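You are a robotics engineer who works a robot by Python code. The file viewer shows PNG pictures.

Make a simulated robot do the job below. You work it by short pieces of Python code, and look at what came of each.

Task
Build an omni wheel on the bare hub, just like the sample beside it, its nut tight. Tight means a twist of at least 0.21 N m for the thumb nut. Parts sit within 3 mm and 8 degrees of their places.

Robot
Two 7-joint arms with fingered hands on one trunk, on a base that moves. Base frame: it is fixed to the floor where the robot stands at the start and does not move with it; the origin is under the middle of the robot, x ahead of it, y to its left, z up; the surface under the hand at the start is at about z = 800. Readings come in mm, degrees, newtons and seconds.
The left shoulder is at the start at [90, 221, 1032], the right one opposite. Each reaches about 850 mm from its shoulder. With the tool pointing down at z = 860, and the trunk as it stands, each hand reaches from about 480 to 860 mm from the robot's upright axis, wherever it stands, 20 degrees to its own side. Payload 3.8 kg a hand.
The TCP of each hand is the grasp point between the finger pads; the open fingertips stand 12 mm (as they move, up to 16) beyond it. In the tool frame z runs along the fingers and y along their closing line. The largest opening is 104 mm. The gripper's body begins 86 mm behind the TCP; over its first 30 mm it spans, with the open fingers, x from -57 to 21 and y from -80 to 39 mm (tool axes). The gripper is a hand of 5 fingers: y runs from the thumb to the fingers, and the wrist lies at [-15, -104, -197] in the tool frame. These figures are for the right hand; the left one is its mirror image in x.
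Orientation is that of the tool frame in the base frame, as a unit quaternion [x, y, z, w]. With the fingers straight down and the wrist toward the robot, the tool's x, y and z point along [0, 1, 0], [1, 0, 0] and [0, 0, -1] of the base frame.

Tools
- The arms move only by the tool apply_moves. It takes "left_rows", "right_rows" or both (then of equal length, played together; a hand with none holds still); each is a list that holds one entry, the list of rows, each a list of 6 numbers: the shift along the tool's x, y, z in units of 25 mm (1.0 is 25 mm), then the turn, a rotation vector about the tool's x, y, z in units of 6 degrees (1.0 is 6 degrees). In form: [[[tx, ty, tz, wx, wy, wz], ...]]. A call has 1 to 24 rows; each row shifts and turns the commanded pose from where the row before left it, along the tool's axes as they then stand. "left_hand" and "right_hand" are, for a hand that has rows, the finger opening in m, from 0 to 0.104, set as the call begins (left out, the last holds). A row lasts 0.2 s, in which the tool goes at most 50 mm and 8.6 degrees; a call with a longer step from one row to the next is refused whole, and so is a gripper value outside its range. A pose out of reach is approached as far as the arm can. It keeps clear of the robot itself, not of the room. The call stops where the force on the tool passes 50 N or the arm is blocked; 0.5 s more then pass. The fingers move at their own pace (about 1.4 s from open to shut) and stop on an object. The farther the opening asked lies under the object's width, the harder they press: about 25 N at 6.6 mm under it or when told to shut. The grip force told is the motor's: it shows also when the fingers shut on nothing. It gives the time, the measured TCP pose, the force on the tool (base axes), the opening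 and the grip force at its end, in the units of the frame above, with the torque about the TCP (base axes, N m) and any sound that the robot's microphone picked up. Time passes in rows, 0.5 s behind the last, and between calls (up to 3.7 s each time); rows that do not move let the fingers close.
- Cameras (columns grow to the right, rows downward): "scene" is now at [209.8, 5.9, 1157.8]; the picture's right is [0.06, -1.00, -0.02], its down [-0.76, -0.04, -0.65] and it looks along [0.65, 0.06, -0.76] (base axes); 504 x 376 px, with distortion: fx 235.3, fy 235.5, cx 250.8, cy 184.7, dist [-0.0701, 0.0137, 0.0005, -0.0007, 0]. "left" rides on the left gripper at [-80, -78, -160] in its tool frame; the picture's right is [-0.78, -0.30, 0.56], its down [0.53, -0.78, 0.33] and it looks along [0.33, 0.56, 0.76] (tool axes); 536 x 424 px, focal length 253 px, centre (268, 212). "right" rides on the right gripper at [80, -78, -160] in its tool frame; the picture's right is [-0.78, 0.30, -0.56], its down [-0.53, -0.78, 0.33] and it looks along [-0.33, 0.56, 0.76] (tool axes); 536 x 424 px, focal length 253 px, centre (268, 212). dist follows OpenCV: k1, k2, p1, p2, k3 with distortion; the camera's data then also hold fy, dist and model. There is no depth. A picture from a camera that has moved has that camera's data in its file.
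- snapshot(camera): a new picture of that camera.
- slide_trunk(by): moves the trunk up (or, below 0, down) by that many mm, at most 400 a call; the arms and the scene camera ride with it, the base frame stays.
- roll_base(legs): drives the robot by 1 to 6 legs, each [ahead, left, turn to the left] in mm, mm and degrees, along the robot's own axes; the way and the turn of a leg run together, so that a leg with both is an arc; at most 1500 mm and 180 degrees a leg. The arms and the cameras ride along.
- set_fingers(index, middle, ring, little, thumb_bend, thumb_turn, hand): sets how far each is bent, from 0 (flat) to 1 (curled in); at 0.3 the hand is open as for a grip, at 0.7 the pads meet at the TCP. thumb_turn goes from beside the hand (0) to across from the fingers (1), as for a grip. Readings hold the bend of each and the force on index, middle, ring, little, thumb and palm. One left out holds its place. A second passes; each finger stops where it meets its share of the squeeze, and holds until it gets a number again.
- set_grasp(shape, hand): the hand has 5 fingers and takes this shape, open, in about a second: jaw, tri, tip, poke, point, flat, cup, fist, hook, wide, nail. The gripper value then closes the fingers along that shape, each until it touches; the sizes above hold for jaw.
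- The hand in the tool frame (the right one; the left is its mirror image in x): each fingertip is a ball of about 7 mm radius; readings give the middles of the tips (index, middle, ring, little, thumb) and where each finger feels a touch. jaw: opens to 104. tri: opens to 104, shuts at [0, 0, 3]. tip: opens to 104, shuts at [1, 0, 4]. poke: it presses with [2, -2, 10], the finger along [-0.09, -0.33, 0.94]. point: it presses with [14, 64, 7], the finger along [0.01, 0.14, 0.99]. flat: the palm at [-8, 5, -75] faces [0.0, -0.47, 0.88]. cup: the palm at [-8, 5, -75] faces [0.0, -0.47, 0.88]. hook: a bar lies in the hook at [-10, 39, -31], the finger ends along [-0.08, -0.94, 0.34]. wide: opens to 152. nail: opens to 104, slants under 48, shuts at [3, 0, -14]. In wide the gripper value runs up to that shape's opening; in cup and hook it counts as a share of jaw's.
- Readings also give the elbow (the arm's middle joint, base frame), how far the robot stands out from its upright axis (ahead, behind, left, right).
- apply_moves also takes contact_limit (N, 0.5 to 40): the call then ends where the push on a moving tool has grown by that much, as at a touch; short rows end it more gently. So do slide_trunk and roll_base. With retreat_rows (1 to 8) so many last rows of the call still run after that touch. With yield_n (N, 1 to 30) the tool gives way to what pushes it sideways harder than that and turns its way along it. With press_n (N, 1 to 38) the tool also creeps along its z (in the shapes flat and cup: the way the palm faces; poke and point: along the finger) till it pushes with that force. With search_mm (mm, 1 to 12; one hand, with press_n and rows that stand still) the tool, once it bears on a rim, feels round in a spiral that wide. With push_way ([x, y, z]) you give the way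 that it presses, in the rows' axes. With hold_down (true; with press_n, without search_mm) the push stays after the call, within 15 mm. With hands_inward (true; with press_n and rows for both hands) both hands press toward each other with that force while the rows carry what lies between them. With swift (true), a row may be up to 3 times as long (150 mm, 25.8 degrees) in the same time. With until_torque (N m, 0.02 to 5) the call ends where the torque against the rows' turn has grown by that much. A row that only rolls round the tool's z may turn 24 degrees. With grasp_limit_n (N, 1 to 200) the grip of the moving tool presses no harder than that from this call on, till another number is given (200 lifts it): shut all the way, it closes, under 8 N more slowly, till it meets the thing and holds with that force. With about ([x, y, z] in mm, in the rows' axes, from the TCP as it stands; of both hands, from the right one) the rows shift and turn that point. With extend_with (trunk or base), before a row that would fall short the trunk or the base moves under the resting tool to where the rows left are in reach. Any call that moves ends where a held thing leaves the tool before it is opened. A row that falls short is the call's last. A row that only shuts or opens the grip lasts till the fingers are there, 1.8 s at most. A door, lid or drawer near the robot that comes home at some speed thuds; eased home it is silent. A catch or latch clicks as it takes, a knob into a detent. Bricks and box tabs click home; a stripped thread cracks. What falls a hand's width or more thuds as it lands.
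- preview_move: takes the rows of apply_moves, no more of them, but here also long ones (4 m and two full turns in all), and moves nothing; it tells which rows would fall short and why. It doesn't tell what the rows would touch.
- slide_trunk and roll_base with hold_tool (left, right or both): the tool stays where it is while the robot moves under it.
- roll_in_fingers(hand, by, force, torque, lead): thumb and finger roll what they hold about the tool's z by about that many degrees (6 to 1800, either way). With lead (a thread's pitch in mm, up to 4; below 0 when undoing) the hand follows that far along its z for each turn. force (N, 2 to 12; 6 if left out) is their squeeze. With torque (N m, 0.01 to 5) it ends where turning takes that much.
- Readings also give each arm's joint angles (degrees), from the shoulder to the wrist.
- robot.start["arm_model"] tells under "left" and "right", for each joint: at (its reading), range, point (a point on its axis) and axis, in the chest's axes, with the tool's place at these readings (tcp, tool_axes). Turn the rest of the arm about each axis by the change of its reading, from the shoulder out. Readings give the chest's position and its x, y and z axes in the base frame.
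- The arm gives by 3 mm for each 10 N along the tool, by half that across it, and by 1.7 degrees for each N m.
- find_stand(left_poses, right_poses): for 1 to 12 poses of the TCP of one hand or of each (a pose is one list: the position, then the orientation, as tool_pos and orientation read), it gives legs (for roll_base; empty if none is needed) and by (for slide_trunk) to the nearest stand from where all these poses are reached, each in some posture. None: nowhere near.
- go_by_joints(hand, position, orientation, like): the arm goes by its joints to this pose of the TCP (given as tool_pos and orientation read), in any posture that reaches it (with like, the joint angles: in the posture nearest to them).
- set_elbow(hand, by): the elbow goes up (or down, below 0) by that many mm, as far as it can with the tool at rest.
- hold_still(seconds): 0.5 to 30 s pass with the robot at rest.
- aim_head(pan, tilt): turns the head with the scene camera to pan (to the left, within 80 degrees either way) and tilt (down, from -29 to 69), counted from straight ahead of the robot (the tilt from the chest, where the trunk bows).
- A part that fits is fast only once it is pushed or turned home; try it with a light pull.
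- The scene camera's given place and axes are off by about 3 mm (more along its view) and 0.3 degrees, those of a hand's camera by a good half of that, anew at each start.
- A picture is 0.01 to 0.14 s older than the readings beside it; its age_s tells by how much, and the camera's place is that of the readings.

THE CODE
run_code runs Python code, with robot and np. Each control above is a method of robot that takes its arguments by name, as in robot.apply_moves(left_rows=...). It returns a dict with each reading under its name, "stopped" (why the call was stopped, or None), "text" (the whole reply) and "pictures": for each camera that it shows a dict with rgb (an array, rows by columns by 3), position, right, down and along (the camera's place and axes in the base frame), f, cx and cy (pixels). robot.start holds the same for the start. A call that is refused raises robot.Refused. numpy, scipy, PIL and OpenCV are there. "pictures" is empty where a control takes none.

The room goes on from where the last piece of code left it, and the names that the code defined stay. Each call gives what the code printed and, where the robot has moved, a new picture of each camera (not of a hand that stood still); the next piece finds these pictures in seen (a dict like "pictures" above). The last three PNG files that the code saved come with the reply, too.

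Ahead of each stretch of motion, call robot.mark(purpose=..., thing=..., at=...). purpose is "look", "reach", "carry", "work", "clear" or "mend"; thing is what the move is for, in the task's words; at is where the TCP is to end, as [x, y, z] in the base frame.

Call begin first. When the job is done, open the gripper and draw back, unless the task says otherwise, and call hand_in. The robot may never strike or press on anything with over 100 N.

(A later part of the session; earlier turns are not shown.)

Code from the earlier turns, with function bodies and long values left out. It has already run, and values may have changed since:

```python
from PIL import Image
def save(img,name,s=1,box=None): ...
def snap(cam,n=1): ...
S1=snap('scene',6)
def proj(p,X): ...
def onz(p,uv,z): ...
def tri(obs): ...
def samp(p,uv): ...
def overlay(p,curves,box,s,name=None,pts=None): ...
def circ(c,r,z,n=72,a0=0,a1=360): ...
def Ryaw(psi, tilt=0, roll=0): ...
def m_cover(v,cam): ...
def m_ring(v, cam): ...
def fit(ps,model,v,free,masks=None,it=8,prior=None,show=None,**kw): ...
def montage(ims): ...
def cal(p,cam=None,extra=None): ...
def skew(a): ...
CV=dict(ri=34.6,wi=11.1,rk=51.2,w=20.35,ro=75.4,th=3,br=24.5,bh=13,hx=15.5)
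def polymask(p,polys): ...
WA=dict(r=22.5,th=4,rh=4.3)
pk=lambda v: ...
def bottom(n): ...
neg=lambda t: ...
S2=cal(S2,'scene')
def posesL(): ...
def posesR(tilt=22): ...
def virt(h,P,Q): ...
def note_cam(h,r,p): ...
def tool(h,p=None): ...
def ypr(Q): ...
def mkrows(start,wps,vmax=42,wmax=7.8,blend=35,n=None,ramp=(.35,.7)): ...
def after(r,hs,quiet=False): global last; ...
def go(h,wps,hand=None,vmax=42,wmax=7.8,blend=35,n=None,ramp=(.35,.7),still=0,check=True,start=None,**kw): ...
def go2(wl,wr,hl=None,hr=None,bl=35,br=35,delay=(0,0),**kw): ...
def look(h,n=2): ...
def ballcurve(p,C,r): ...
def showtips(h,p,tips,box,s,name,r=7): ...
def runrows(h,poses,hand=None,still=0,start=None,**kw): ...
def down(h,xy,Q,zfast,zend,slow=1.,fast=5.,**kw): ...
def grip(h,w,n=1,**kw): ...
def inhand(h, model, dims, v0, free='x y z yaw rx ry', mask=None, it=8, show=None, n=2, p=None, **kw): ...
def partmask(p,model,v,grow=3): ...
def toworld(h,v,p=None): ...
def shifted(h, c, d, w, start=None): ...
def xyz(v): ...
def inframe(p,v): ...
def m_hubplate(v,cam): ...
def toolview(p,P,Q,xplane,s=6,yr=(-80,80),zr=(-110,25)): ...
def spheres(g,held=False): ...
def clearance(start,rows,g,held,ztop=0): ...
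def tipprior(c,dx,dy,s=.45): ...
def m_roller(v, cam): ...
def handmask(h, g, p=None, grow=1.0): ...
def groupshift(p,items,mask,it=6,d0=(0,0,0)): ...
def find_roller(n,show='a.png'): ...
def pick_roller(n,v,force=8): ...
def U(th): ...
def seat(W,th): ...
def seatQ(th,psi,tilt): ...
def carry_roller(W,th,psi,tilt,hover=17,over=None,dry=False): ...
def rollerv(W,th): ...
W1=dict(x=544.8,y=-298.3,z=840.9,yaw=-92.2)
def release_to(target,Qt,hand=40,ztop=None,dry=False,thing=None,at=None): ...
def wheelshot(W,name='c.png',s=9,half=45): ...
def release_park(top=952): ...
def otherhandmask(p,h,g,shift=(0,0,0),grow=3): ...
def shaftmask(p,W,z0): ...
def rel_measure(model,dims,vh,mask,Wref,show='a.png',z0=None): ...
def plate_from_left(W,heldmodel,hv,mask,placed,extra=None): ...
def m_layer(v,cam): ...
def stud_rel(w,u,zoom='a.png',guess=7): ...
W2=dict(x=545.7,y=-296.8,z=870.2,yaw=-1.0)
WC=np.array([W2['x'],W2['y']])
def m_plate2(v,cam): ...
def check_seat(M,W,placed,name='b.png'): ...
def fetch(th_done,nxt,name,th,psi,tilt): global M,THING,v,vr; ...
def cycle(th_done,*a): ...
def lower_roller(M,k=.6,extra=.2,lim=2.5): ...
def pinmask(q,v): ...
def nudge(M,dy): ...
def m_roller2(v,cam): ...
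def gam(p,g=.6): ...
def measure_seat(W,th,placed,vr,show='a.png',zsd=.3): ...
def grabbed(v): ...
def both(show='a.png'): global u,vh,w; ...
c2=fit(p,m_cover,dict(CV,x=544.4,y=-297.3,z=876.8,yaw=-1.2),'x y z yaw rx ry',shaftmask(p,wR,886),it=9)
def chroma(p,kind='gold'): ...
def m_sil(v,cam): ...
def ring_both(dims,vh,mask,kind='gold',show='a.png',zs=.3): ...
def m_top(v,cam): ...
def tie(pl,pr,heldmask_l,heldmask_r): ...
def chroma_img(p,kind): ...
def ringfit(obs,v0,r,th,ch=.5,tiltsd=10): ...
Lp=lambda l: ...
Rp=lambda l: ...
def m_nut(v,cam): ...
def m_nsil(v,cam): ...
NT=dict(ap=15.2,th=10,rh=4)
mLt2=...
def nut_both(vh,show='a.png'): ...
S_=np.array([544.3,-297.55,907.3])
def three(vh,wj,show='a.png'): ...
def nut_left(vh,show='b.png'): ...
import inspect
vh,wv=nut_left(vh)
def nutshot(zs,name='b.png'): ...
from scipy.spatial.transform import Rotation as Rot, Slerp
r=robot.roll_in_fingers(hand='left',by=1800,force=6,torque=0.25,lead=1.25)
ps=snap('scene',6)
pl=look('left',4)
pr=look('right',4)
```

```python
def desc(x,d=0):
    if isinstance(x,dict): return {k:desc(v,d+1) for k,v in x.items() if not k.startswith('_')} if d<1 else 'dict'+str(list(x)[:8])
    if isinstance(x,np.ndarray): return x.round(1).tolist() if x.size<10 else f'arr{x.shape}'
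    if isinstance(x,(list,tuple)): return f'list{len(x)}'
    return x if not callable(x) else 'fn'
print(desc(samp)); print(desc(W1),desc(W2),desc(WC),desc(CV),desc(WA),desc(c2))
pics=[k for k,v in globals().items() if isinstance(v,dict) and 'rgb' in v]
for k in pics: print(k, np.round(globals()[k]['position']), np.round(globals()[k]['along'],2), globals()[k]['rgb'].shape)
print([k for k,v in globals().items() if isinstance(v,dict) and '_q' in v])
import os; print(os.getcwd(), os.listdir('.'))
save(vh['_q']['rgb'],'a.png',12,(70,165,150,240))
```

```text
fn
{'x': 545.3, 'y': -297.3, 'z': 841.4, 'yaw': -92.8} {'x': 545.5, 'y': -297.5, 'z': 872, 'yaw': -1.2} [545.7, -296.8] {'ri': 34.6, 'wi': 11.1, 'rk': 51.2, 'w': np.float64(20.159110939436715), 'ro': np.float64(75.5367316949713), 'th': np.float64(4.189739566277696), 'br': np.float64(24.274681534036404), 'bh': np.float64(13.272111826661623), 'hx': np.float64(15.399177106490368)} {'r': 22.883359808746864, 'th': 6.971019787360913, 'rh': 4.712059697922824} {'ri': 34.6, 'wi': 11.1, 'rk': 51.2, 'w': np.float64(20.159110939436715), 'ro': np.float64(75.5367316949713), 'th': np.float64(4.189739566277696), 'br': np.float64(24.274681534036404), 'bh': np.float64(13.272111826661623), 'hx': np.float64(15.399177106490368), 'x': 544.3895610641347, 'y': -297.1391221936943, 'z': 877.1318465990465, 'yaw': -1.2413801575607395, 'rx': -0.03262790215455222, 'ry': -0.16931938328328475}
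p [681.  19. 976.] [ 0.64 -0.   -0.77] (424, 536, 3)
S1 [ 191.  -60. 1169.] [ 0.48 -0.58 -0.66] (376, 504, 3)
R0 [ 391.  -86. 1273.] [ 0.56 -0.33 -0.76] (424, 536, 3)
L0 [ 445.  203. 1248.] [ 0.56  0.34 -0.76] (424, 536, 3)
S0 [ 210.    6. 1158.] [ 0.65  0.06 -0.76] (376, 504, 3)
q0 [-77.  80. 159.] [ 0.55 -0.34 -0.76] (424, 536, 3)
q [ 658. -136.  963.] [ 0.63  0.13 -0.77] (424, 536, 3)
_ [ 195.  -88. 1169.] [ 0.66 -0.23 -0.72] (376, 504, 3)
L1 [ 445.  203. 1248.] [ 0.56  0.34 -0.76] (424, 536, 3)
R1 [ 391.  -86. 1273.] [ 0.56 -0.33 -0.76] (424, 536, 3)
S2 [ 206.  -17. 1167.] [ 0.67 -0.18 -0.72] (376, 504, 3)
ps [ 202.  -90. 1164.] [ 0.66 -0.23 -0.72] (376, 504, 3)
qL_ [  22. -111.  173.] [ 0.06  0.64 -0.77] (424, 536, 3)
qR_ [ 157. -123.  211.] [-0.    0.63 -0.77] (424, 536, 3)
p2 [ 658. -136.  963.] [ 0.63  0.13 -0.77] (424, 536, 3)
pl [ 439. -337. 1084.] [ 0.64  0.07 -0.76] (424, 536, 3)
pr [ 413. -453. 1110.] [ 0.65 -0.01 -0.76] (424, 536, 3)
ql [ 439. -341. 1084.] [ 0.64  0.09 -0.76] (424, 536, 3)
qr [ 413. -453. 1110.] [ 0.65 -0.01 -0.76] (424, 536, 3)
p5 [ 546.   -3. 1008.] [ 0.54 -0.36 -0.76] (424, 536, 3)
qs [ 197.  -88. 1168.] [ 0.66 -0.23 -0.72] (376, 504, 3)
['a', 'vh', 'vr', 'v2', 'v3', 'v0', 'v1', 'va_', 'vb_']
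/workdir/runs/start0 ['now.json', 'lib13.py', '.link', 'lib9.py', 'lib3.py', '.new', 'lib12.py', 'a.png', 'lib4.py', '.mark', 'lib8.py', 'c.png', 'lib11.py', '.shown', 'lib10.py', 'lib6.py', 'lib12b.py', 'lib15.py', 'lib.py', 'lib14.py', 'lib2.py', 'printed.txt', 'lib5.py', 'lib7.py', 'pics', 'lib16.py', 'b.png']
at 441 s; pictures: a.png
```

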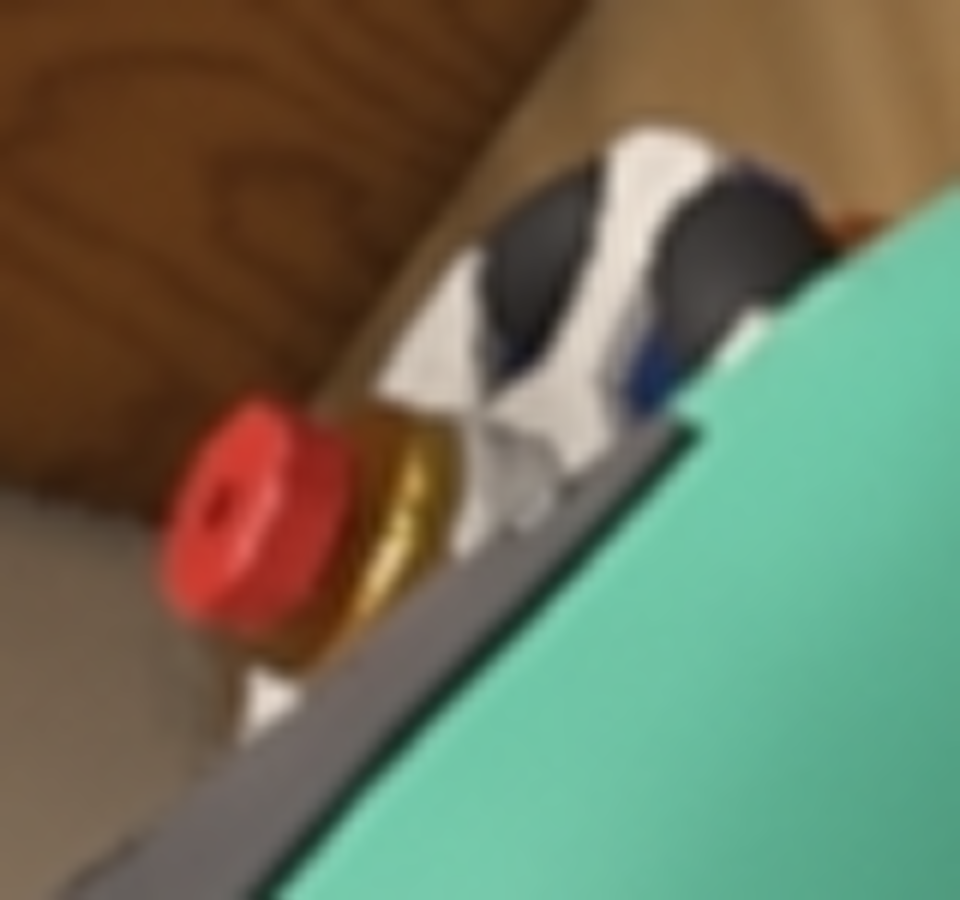

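```python
import subprocess
print(subprocess.run("grep -h -A12 'def cal(' lib*.py | tail -14; grep -h -A8 'def proj(' lib*.py | tail -10; grep -h -A8 'def m_nut' lib*.py | tail -10; grep -h -A6 'def hit' lib*.py | tail -8; grep -h -A10 'def tie' lib*.py | tail -11",shell=True,capture_output=True,text=True).stdout)
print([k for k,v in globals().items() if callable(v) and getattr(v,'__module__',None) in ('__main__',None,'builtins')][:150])
```

```text
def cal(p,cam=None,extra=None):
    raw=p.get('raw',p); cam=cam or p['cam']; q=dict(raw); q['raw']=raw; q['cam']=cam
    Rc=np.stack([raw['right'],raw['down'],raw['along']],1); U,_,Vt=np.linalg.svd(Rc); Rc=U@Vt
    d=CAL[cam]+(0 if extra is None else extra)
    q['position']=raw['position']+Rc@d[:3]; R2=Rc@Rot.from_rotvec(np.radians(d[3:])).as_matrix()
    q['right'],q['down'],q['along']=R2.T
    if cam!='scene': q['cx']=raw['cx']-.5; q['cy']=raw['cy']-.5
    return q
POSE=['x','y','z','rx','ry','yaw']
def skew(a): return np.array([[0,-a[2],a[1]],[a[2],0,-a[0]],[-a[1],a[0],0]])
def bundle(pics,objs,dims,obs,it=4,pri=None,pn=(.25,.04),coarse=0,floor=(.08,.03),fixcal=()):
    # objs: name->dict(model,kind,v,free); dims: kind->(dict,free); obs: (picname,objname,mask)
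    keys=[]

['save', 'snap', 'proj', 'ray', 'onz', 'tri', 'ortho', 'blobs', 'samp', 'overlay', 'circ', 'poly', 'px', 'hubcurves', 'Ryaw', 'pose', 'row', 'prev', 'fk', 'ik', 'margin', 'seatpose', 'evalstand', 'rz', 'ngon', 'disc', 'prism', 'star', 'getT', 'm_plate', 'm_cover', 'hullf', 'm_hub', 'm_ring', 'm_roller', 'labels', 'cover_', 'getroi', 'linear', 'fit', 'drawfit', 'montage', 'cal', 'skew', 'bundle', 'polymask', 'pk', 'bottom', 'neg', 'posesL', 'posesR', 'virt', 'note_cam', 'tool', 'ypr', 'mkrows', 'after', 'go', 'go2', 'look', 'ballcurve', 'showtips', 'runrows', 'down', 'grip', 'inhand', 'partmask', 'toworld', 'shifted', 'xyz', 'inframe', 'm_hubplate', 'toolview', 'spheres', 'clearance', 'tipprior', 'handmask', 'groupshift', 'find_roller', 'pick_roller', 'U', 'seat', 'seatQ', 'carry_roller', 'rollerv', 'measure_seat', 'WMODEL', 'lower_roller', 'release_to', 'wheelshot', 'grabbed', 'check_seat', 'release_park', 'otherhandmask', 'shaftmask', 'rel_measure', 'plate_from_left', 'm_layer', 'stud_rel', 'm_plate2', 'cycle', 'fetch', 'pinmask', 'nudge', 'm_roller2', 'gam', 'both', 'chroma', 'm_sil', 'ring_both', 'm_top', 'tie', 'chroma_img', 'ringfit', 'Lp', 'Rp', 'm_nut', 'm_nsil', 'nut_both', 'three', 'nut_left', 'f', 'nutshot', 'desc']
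at 441 s; pictures: none, as the robot has not moved
```

```python
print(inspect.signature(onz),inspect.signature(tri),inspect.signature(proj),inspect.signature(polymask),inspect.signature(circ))
s1=cal(S1,'scene'); s2=cal(S2,'scene'); s3=cal(ps,'scene')
lp=cal(vh['_q']['raw'],'left')
for nm,p_ in (('s1',s1),('s2',s2),('s3',s3),('lp',lp)):
    print(nm,proj(p_,np.array([[767,-655,877.],[767,-655,913.7]])))
best=[]
for yw in (0,15,30,45):
    v=fit([s1],m_cover,dict(CV,x=767,y=-655,z=877,yaw=yw),'x y yaw',it=10); print(yw,v['_txt']); best.append(v)
v=min(best,key=lambda v:v['_e'][0]); vs=v
c=[v['x'],v['y']]
def cs(c,zs): return [circ(c,16,zs),circ(c,16,zs-10),circ(c,4,zs),circ(c,22.9,896.7),circ(c,24.3,877)]
def box(p_,c,h): 
    u=proj(p_,np.array([[c[0],c[1],895.]]))[0]; return (int(u[0]-h),int(u[1]-h),int(u[0]+h),int(u[1]+h))
Image.fromarray(np.vstack([montage([overlay(p_,cs(c,z),box(p_,c,h),int(440/2/h)) for p_,h in ((s1,20),(s3,20),(lp,22))]) for z in (913.7,909.5)])).save('a.png')
```

```text
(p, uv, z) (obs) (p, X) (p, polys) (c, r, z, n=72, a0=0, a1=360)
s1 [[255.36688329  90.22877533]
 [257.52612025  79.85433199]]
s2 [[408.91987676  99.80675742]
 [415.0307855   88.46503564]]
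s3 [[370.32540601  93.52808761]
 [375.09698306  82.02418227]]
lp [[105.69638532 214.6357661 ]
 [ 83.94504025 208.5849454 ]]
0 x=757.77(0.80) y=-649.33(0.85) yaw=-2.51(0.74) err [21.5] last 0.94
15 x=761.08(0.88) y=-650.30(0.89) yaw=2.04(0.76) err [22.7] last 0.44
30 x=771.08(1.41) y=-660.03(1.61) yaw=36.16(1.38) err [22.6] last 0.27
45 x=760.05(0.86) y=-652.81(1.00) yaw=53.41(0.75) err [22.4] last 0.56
at 441 s; pictures: a.png
```

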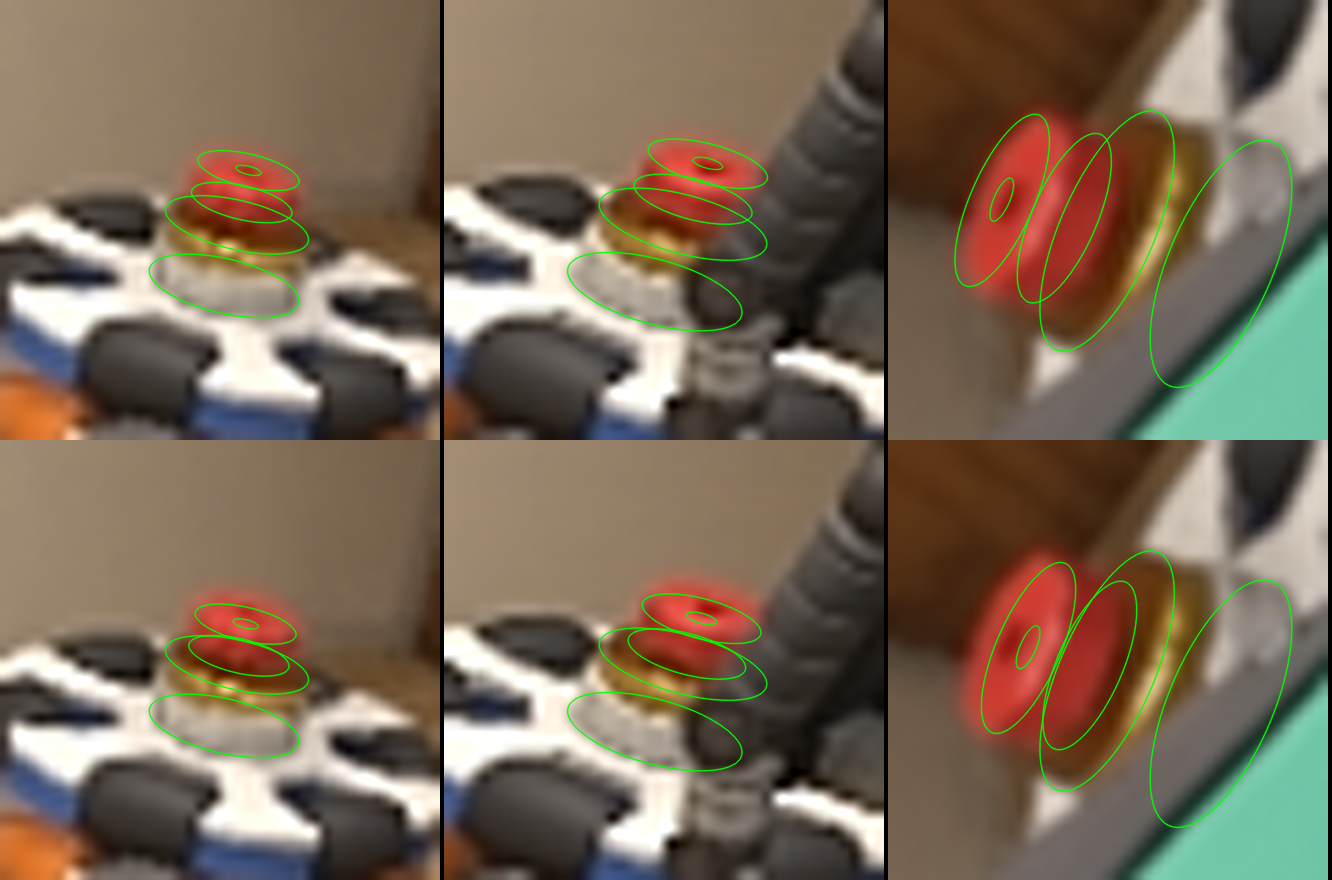

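```python
ring=dict(WA,x=544.2,y=-297.5,z=897,yaw=0); w=dict(NT,x=S_[0],y=S_[1],z=913.7,yaw=0)
pl=look('left',3); pr=look('right',4); PR0=pr
ql,qr,sh=tie(pl,pr,mLt2*partmask(pl,m_nut,w,6)*partmask(pl,m_ring,ring,3),otherhandmask(pr,'left',29)*partmask(pr,m_nut,w,6)*partmask(pr,m_ring,ring,3))
print('sh',sh, 'TCP',tool('left',pl)[0]+sh, ypr(tool('left',pl)[1]))
ims=[]
for yw in (-30,-15,0):
    octs=np.array([[S_[0]+16.45*np.cos(np.radians(yw+22.5+45*k)),S_[1]+16.45*np.sin(np.radians(yw+22.5+45*k)),913.7] for k in range(9)])
    ims.append(montage([overlay(ql,[octs,circ(S_,4,913.7)],(235,222,315,297),6),overlay(qr,[octs,circ(S_,4,913.7)],(112,50,192,125),6)]))
Image.fromarray(np.vstack(ims)).save('b.png')
```

```text
cover L x=545.52(0.03) y=-296.36(0.02) z=877.13(0.06) yaw=-2.80(0.02) err [11.4] last 0.19 
  cover R x=544.33(0.08) y=-297.00(0.08) z=876.93(0.13) yaw=-2.84(0.04) err [15.0] last 0.11
sh [-1.12831919 -0.77516971  0.00671273] TCP [ 542.02826731 -295.81112938  924.10496141] [-25.13  -0.12   0.4 ]
at 447 s; pictures: b.png
```

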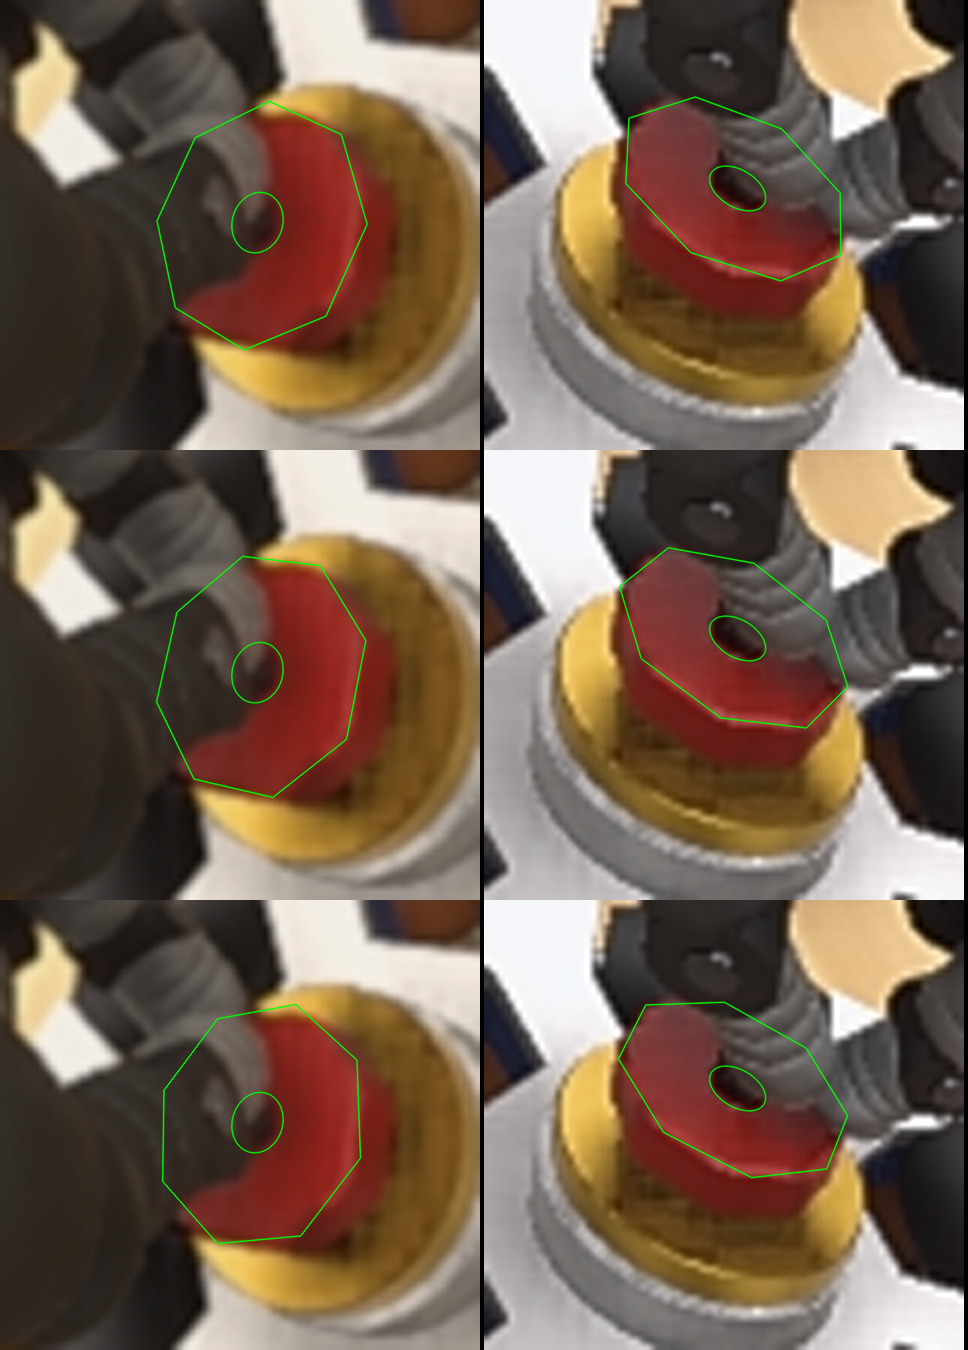

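```python
P,Q=tool('left',pl)
Pt=P+np.array([544.3-542.03+0.3,-297.55+295.8,910.0-924.0]); Qt=Ryaw(-14,0)
sl=Slerp([0,1],Rot.from_matrix(np.array([Q,Qt])))
D=Pt-P
wps=[(P,Q)]+[(P+D*np.array([a,a,b]),sl(a).as_matrix()) for a,b in ((.5,.05),(1,.3),(1,.6),(1,.85),(1,1))]
robot.mark(purpose="mend",thing="thumb nut: new grip after the fingers slid off",at=[544,-297,910])
r=runrows('left',wps,start=(P,Q),hand=44,contact_limit=8)
print(r['stopped'])
ql,qr=nutshot([913.7])
print(r['left_fingertips'])
```

```text
left t 449.4 P [ 544.1 -298.9  907.7] ypr [-13.98  -0.12   0.03] F [0.1, -0.1, 0.2] gap 43.6 grip 0.1 q [117, -10, -89, 68, 65, -79, 70]
  + {"left joints allow a turn about the tool's z of": [90.0, -30.0]}
None
  cover L x=544.84(0.03) y=-296.98(0.02) z=875.45(0.06) yaw=-2.87(0.02) err [11.2] last 0.02 
  cover R x=544.28(0.08) y=-296.86(0.09) z=876.83(0.13) yaw=-2.85(0.04) err [15.3] last 0.11
TCP tied [ 543.67 -299.01  909.36] [-14.   -0.1   0. ]
[[-0.6, 28.9, 4.5], [8.5, -3.9, -47.2], [25.3, -6.9, -56.0], [36.9, -7.3, -61.9], [-0.6, -29.5, 2.6]]
at 449 s; pictures: scene, left, b.png
```

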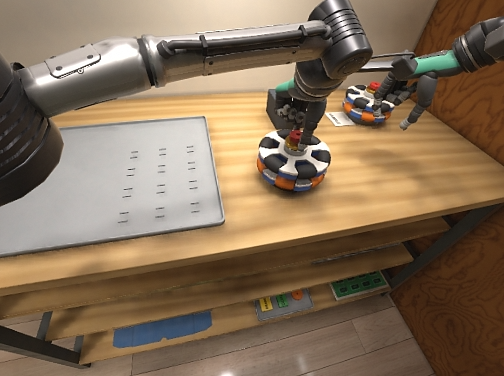

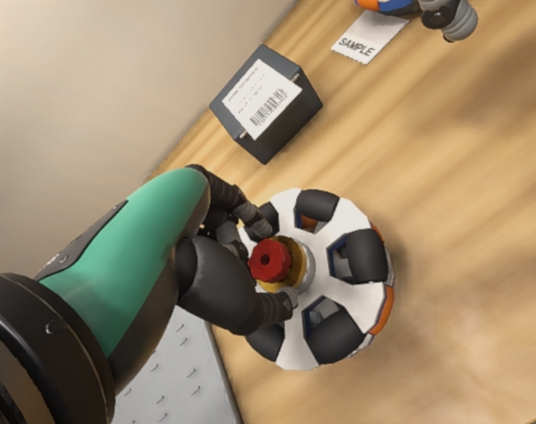

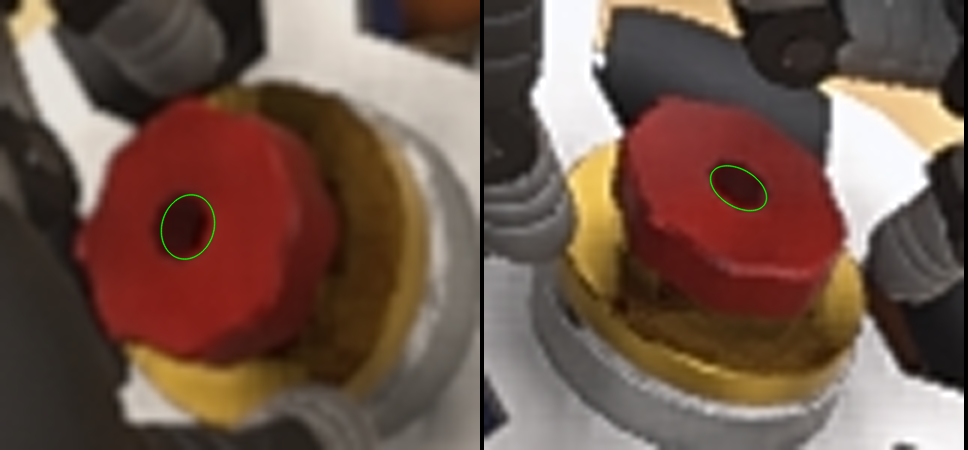

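```python
P,Q=tool('left')
Pt=P+np.array([0.5,1.4,0.6])
robot.mark(purpose="reach",thing="thumb nut: firm grip for tightening",at=[544,-297.5,910])
r=runrows('left',[(Pt,Q)],start=(P,Q),hand=22,still=4,grasp_limit_n=18)
print(r['text'][:600])
ql,qr=nutshot([913.7])
```

```text
left t 450.9 P [ 545.8 -295.2  909.3] ypr [-13.89   0.08   0.04] F [1.7, 0.5, 0.8] gap 22.6 grip 10.6 q [117, -9, -89, 68, 65, -79, 70]
  + {'left_mean force': [0.76, 0.29, 0.23], 'left_touch': [[-1.2, 15.1, 2.9], None, None, None, [-0.7, -16.0, 1.9]], 'right_mean force': [0.13, 0.12, -0.09], "left joints allow a turn about the tool's z of": [90.0, -30.0]}
t: 450.9
left_tool_pos: [545.3, -295.2, 909.8]
left_orientation: [0.788, 0.616, 0.001, 0.0]
left_force: [1.7, 0.5, 0.8]
left_mean force: [0.76, 0.29, 0.23]
left_moment: [0.01, 0.01, 0.03]
left_finger_gap: 22.6
left_grasp_force: 10.6
left_shape: tip
left_bend: [0.64, 0.96, 0.98, 0.99, 0.61, 1.0]
left_finger forces: [12.4, 0.0, 0.1, 0.1, 11.2, 0.1]
left_fingertips: [[-0.1, 16.0, 3.3], [8.8, -2.6, -52.1], [25.3, -6.8, -59.9], [36.3, -7.4, -66.0], [-0.2, -17.5, 2.3]]
left_touch: [[-1.2, 15.1, 2.9], -, -, -, [-0.7, -16.0, 1.9]]
left_joint angles: [116.8, -9.2, -89.2, 68.2, 65.3, -79.3, 70.1]
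left_e
  cover L x=545.17(0.03) y=-295.80(0.03) z=876.21(0.07) yaw=-2.75(0.02) err [11.5] last 0.08 
  cover R x=544.08(0.08) y=-297.14(0.08) z=877.34(0.13) yaw=-2.94(0.04) err [15.1] last 0.03
TCP tied [ 544.99 -296.54  910.18] [-13.9   0.1   0. ]
at 451 s; pictures: scene, left, b.png
```

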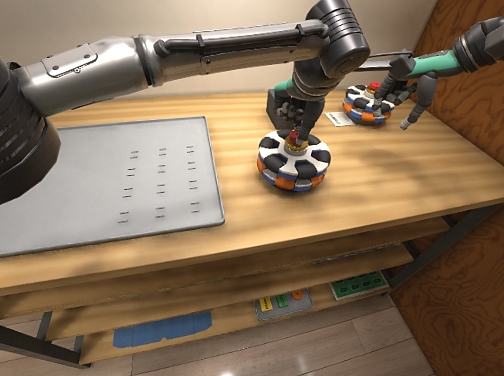

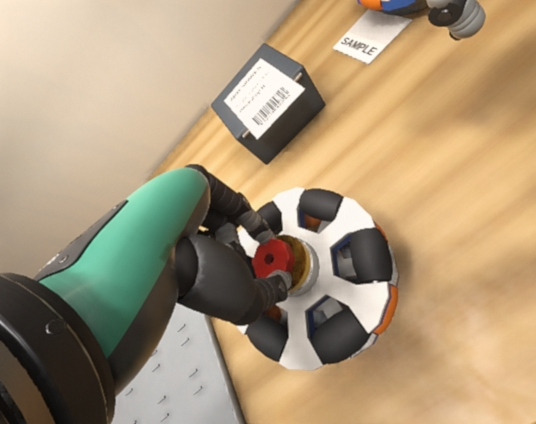

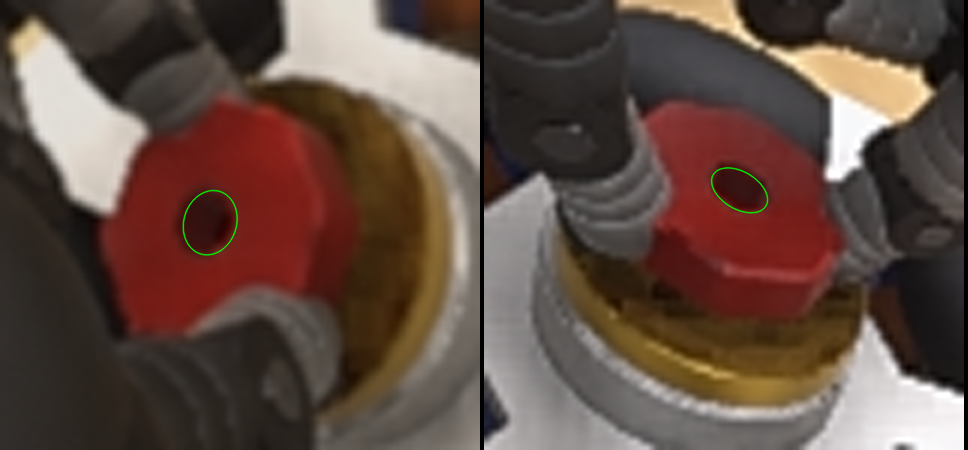

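```python
P,Q=tool('left')
d=Q.T@np.array([-0.6,-0.8,0])
robot.mark(purpose="work",thing="thumb nut: twist it tight",at=[544,-297,910])
r=robot.apply_moves(left_rows=[[[0,0,0,0,0,2/6]]*22+[[0]*6]*2],about=[float(d[0]),float(d[1]),0.0],until_torque=0.27)
print(r['text'][:640]); print(r['text'][1300:]); print(r['stopped'])
ql,qr=nutshot([913.7])
```

```text
t: 456.3
left_tool_pos: [545.5, -297.3, 911.2]
left_orientation: [0.961, 0.276, 0.003, -0.001]
left_force: [1.2, 0.4, 0.0]
left_mean force: [2.1, 0.4, 1.12]
left_moment: [0.0, -0.01, 0.02]
left_finger_gap: 19.5
left_grasp_force: 0.1
left_shape: tip
left_bend: [0.61, 0.94, 0.96, 0.97, 0.62, 1.0]
left_finger forces: [2.0, 0.0, 0.0, 0.0, 0.7, 0.0]
left_fingertips: [[0.3, 17.5, 4.4], [9.0, -2.8, -48.6], [25.4, -6.8, -57.4], [35.2, -7.6, -61.9], [-0.4, -20.2, 3.5]]
left_touch: [[-0.6, 15.0, 3.6], -, -, -, [-0.4, -16.7, 2.9]]
left_joint angles: [110.0, -1.0, -81.5, 69.1, 79.1, -63.7, 18.1]
left_elbow: [387.5, 103.6, 1055.7]
right_tool_pos
126.0, 331.0]
robot x, y, heading: [-9.3, -56.8, -3.9]
stands out: [631.0, 328.0, 341.0, 564.0]
chest position: [45.5, -60.0, 1044.1]
chest axes: [[0.9571, -0.0662, -0.282], [0.0691, 0.9976, 0.0002], [0.2813, -0.0197, 0.9594]]
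head pan, tilt: [-11.9, 29.9]
None
  cover L x=545.07(0.03) y=-296.60(0.02) z=875.83(0.06) yaw=-6.18(0.02) err [11.1] last 0.08 
  cover R x=544.50(0.09) y=-297.19(0.12) z=877.17(0.17) yaw=-5.08(0.09) err [19.0] last 0.58
TCP tied [ 545.75 -296.84  911.18] [-58.    0.1   0.2]
at 456 s; pictures: scene, left, b.png
```

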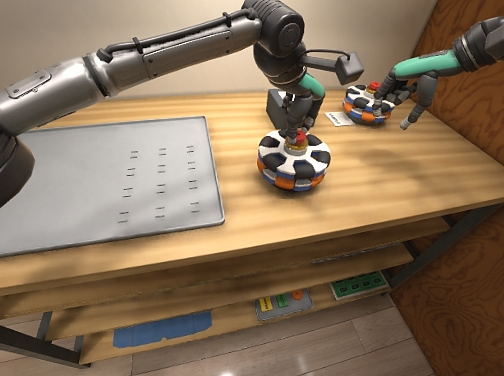

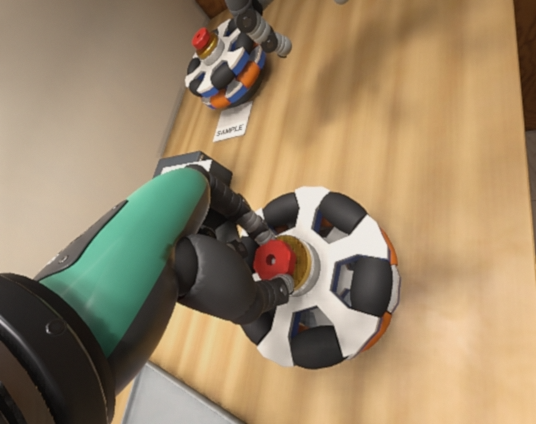

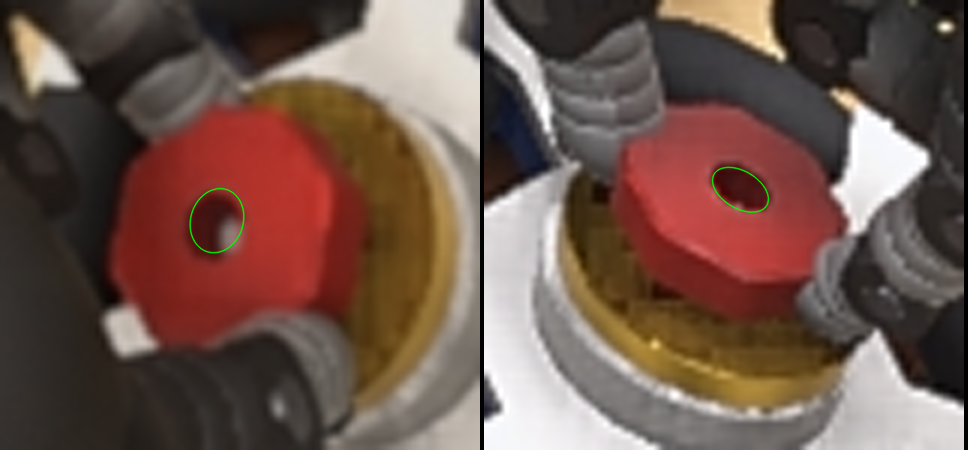

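```python
pr=look('right',4); pl=look('left',4)
A=PR0['rgb'][30:205,40:230]; B=pr['rgb'][30:205,40:230]
def up(a,s): return np.array(Image.fromarray(np.asarray(a,dtype=np.uint8)).resize((a.shape[1]*s,a.shape[0]*s),Image.BICUBIC))
Image.fromarray(np.hstack([up(A,4),up(B,4)])).save('a.png')
g=lambda a:a.astype(float).mean(2)
Image.fromarray(up(np.stack([g(A),g(B),g(B)],2),6)).save('b.png')
save(pl['rgb'],'c.png',6,(225,180,410,375))
print(r['text'])
```

```text
t: 456.3
left_tool_pos: [545.5, -297.3, 911.2]
left_orientation: [0.961, 0.276, 0.003, -0.001]
left_force: [1.2, 0.4, 0.0]
left_mean force: [2.1, 0.4, 1.12]
left_moment: [0.0, -0.01, 0.02]
left_finger_gap: 19.5
left_grasp_force: 0.1
left_shape: tip
left_bend: [0.61, 0.94, 0.96, 0.97, 0.62, 1.0]
left_finger forces: [2.0, 0.0, 0.0, 0.0, 0.7, 0.0]
left_fingertips: [[0.3, 17.5, 4.4], [9.0, -2.8, -48.6], [25.4, -6.8, -57.4], [35.2, -7.6, -61.9], [-0.4, -20.2, 3.5]]
left_touch: [[-0.6, 15.0, 3.6], -, -, -, [-0.4, -16.7, 2.9]]
left_joint angles: [110.0, -1.0, -81.5, 69.1, 79.1, -63.7, 18.1]
left_elbow: [387.5, 103.6, 1055.7]
right_tool_pos: [519.0, -482.4, 951.1]
right_orientation: [0.497, 0.867, 0.001, -0.002]
right_force: [0.2, 0.0, 0.7]
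right_mean force: [-0.19, 0.02, -0.01]
right_moment: [-0.02, -0.02, 0.04]
right_finger_gap: 38.4
right_grasp_force: 0.0
right_shape: tip
right_bend: [0.54, 0.93, 0.95, 0.96, 0.56, 1.0]
right_finger forces: [0.1, 0.0, 0.0, 0.0, 0.0, 0.0]
right_fingertips: [[0.4, 26.5, 3.8], [-8.6, -3.9, -47.0], [-25.2, -6.9, -55.1], [-36.4, -8.5, -62.0], [0.1, -29.6, 3.0]]
right_joint angles: [102.2, 79.9, -66.6, 93.5, 103.5, -74.5, -20.2]
right_elbow: [125.2, -570.7, 1041.5]
left joints allow a turn about the tool's z of: [50.0, -70.0]
trunk travel left (down, up): [-126.0, 331.0]
robot x, y, heading: [-9.3, -56.8, -3.9]
stands out: [631.0, 328.0, 341.0, 564.0]
chest position: [45.5, -60.0, 1044.1]
chest axes: [[0.9571, -0.0662, -0.282], [0.0691, 0.9976, 0.0002], [0.2813, -0.0197, 0.9594]]
head pan, tilt: [-11.9, 29.9]
at 456 s; pictures: a.png, b.png, c.png
```

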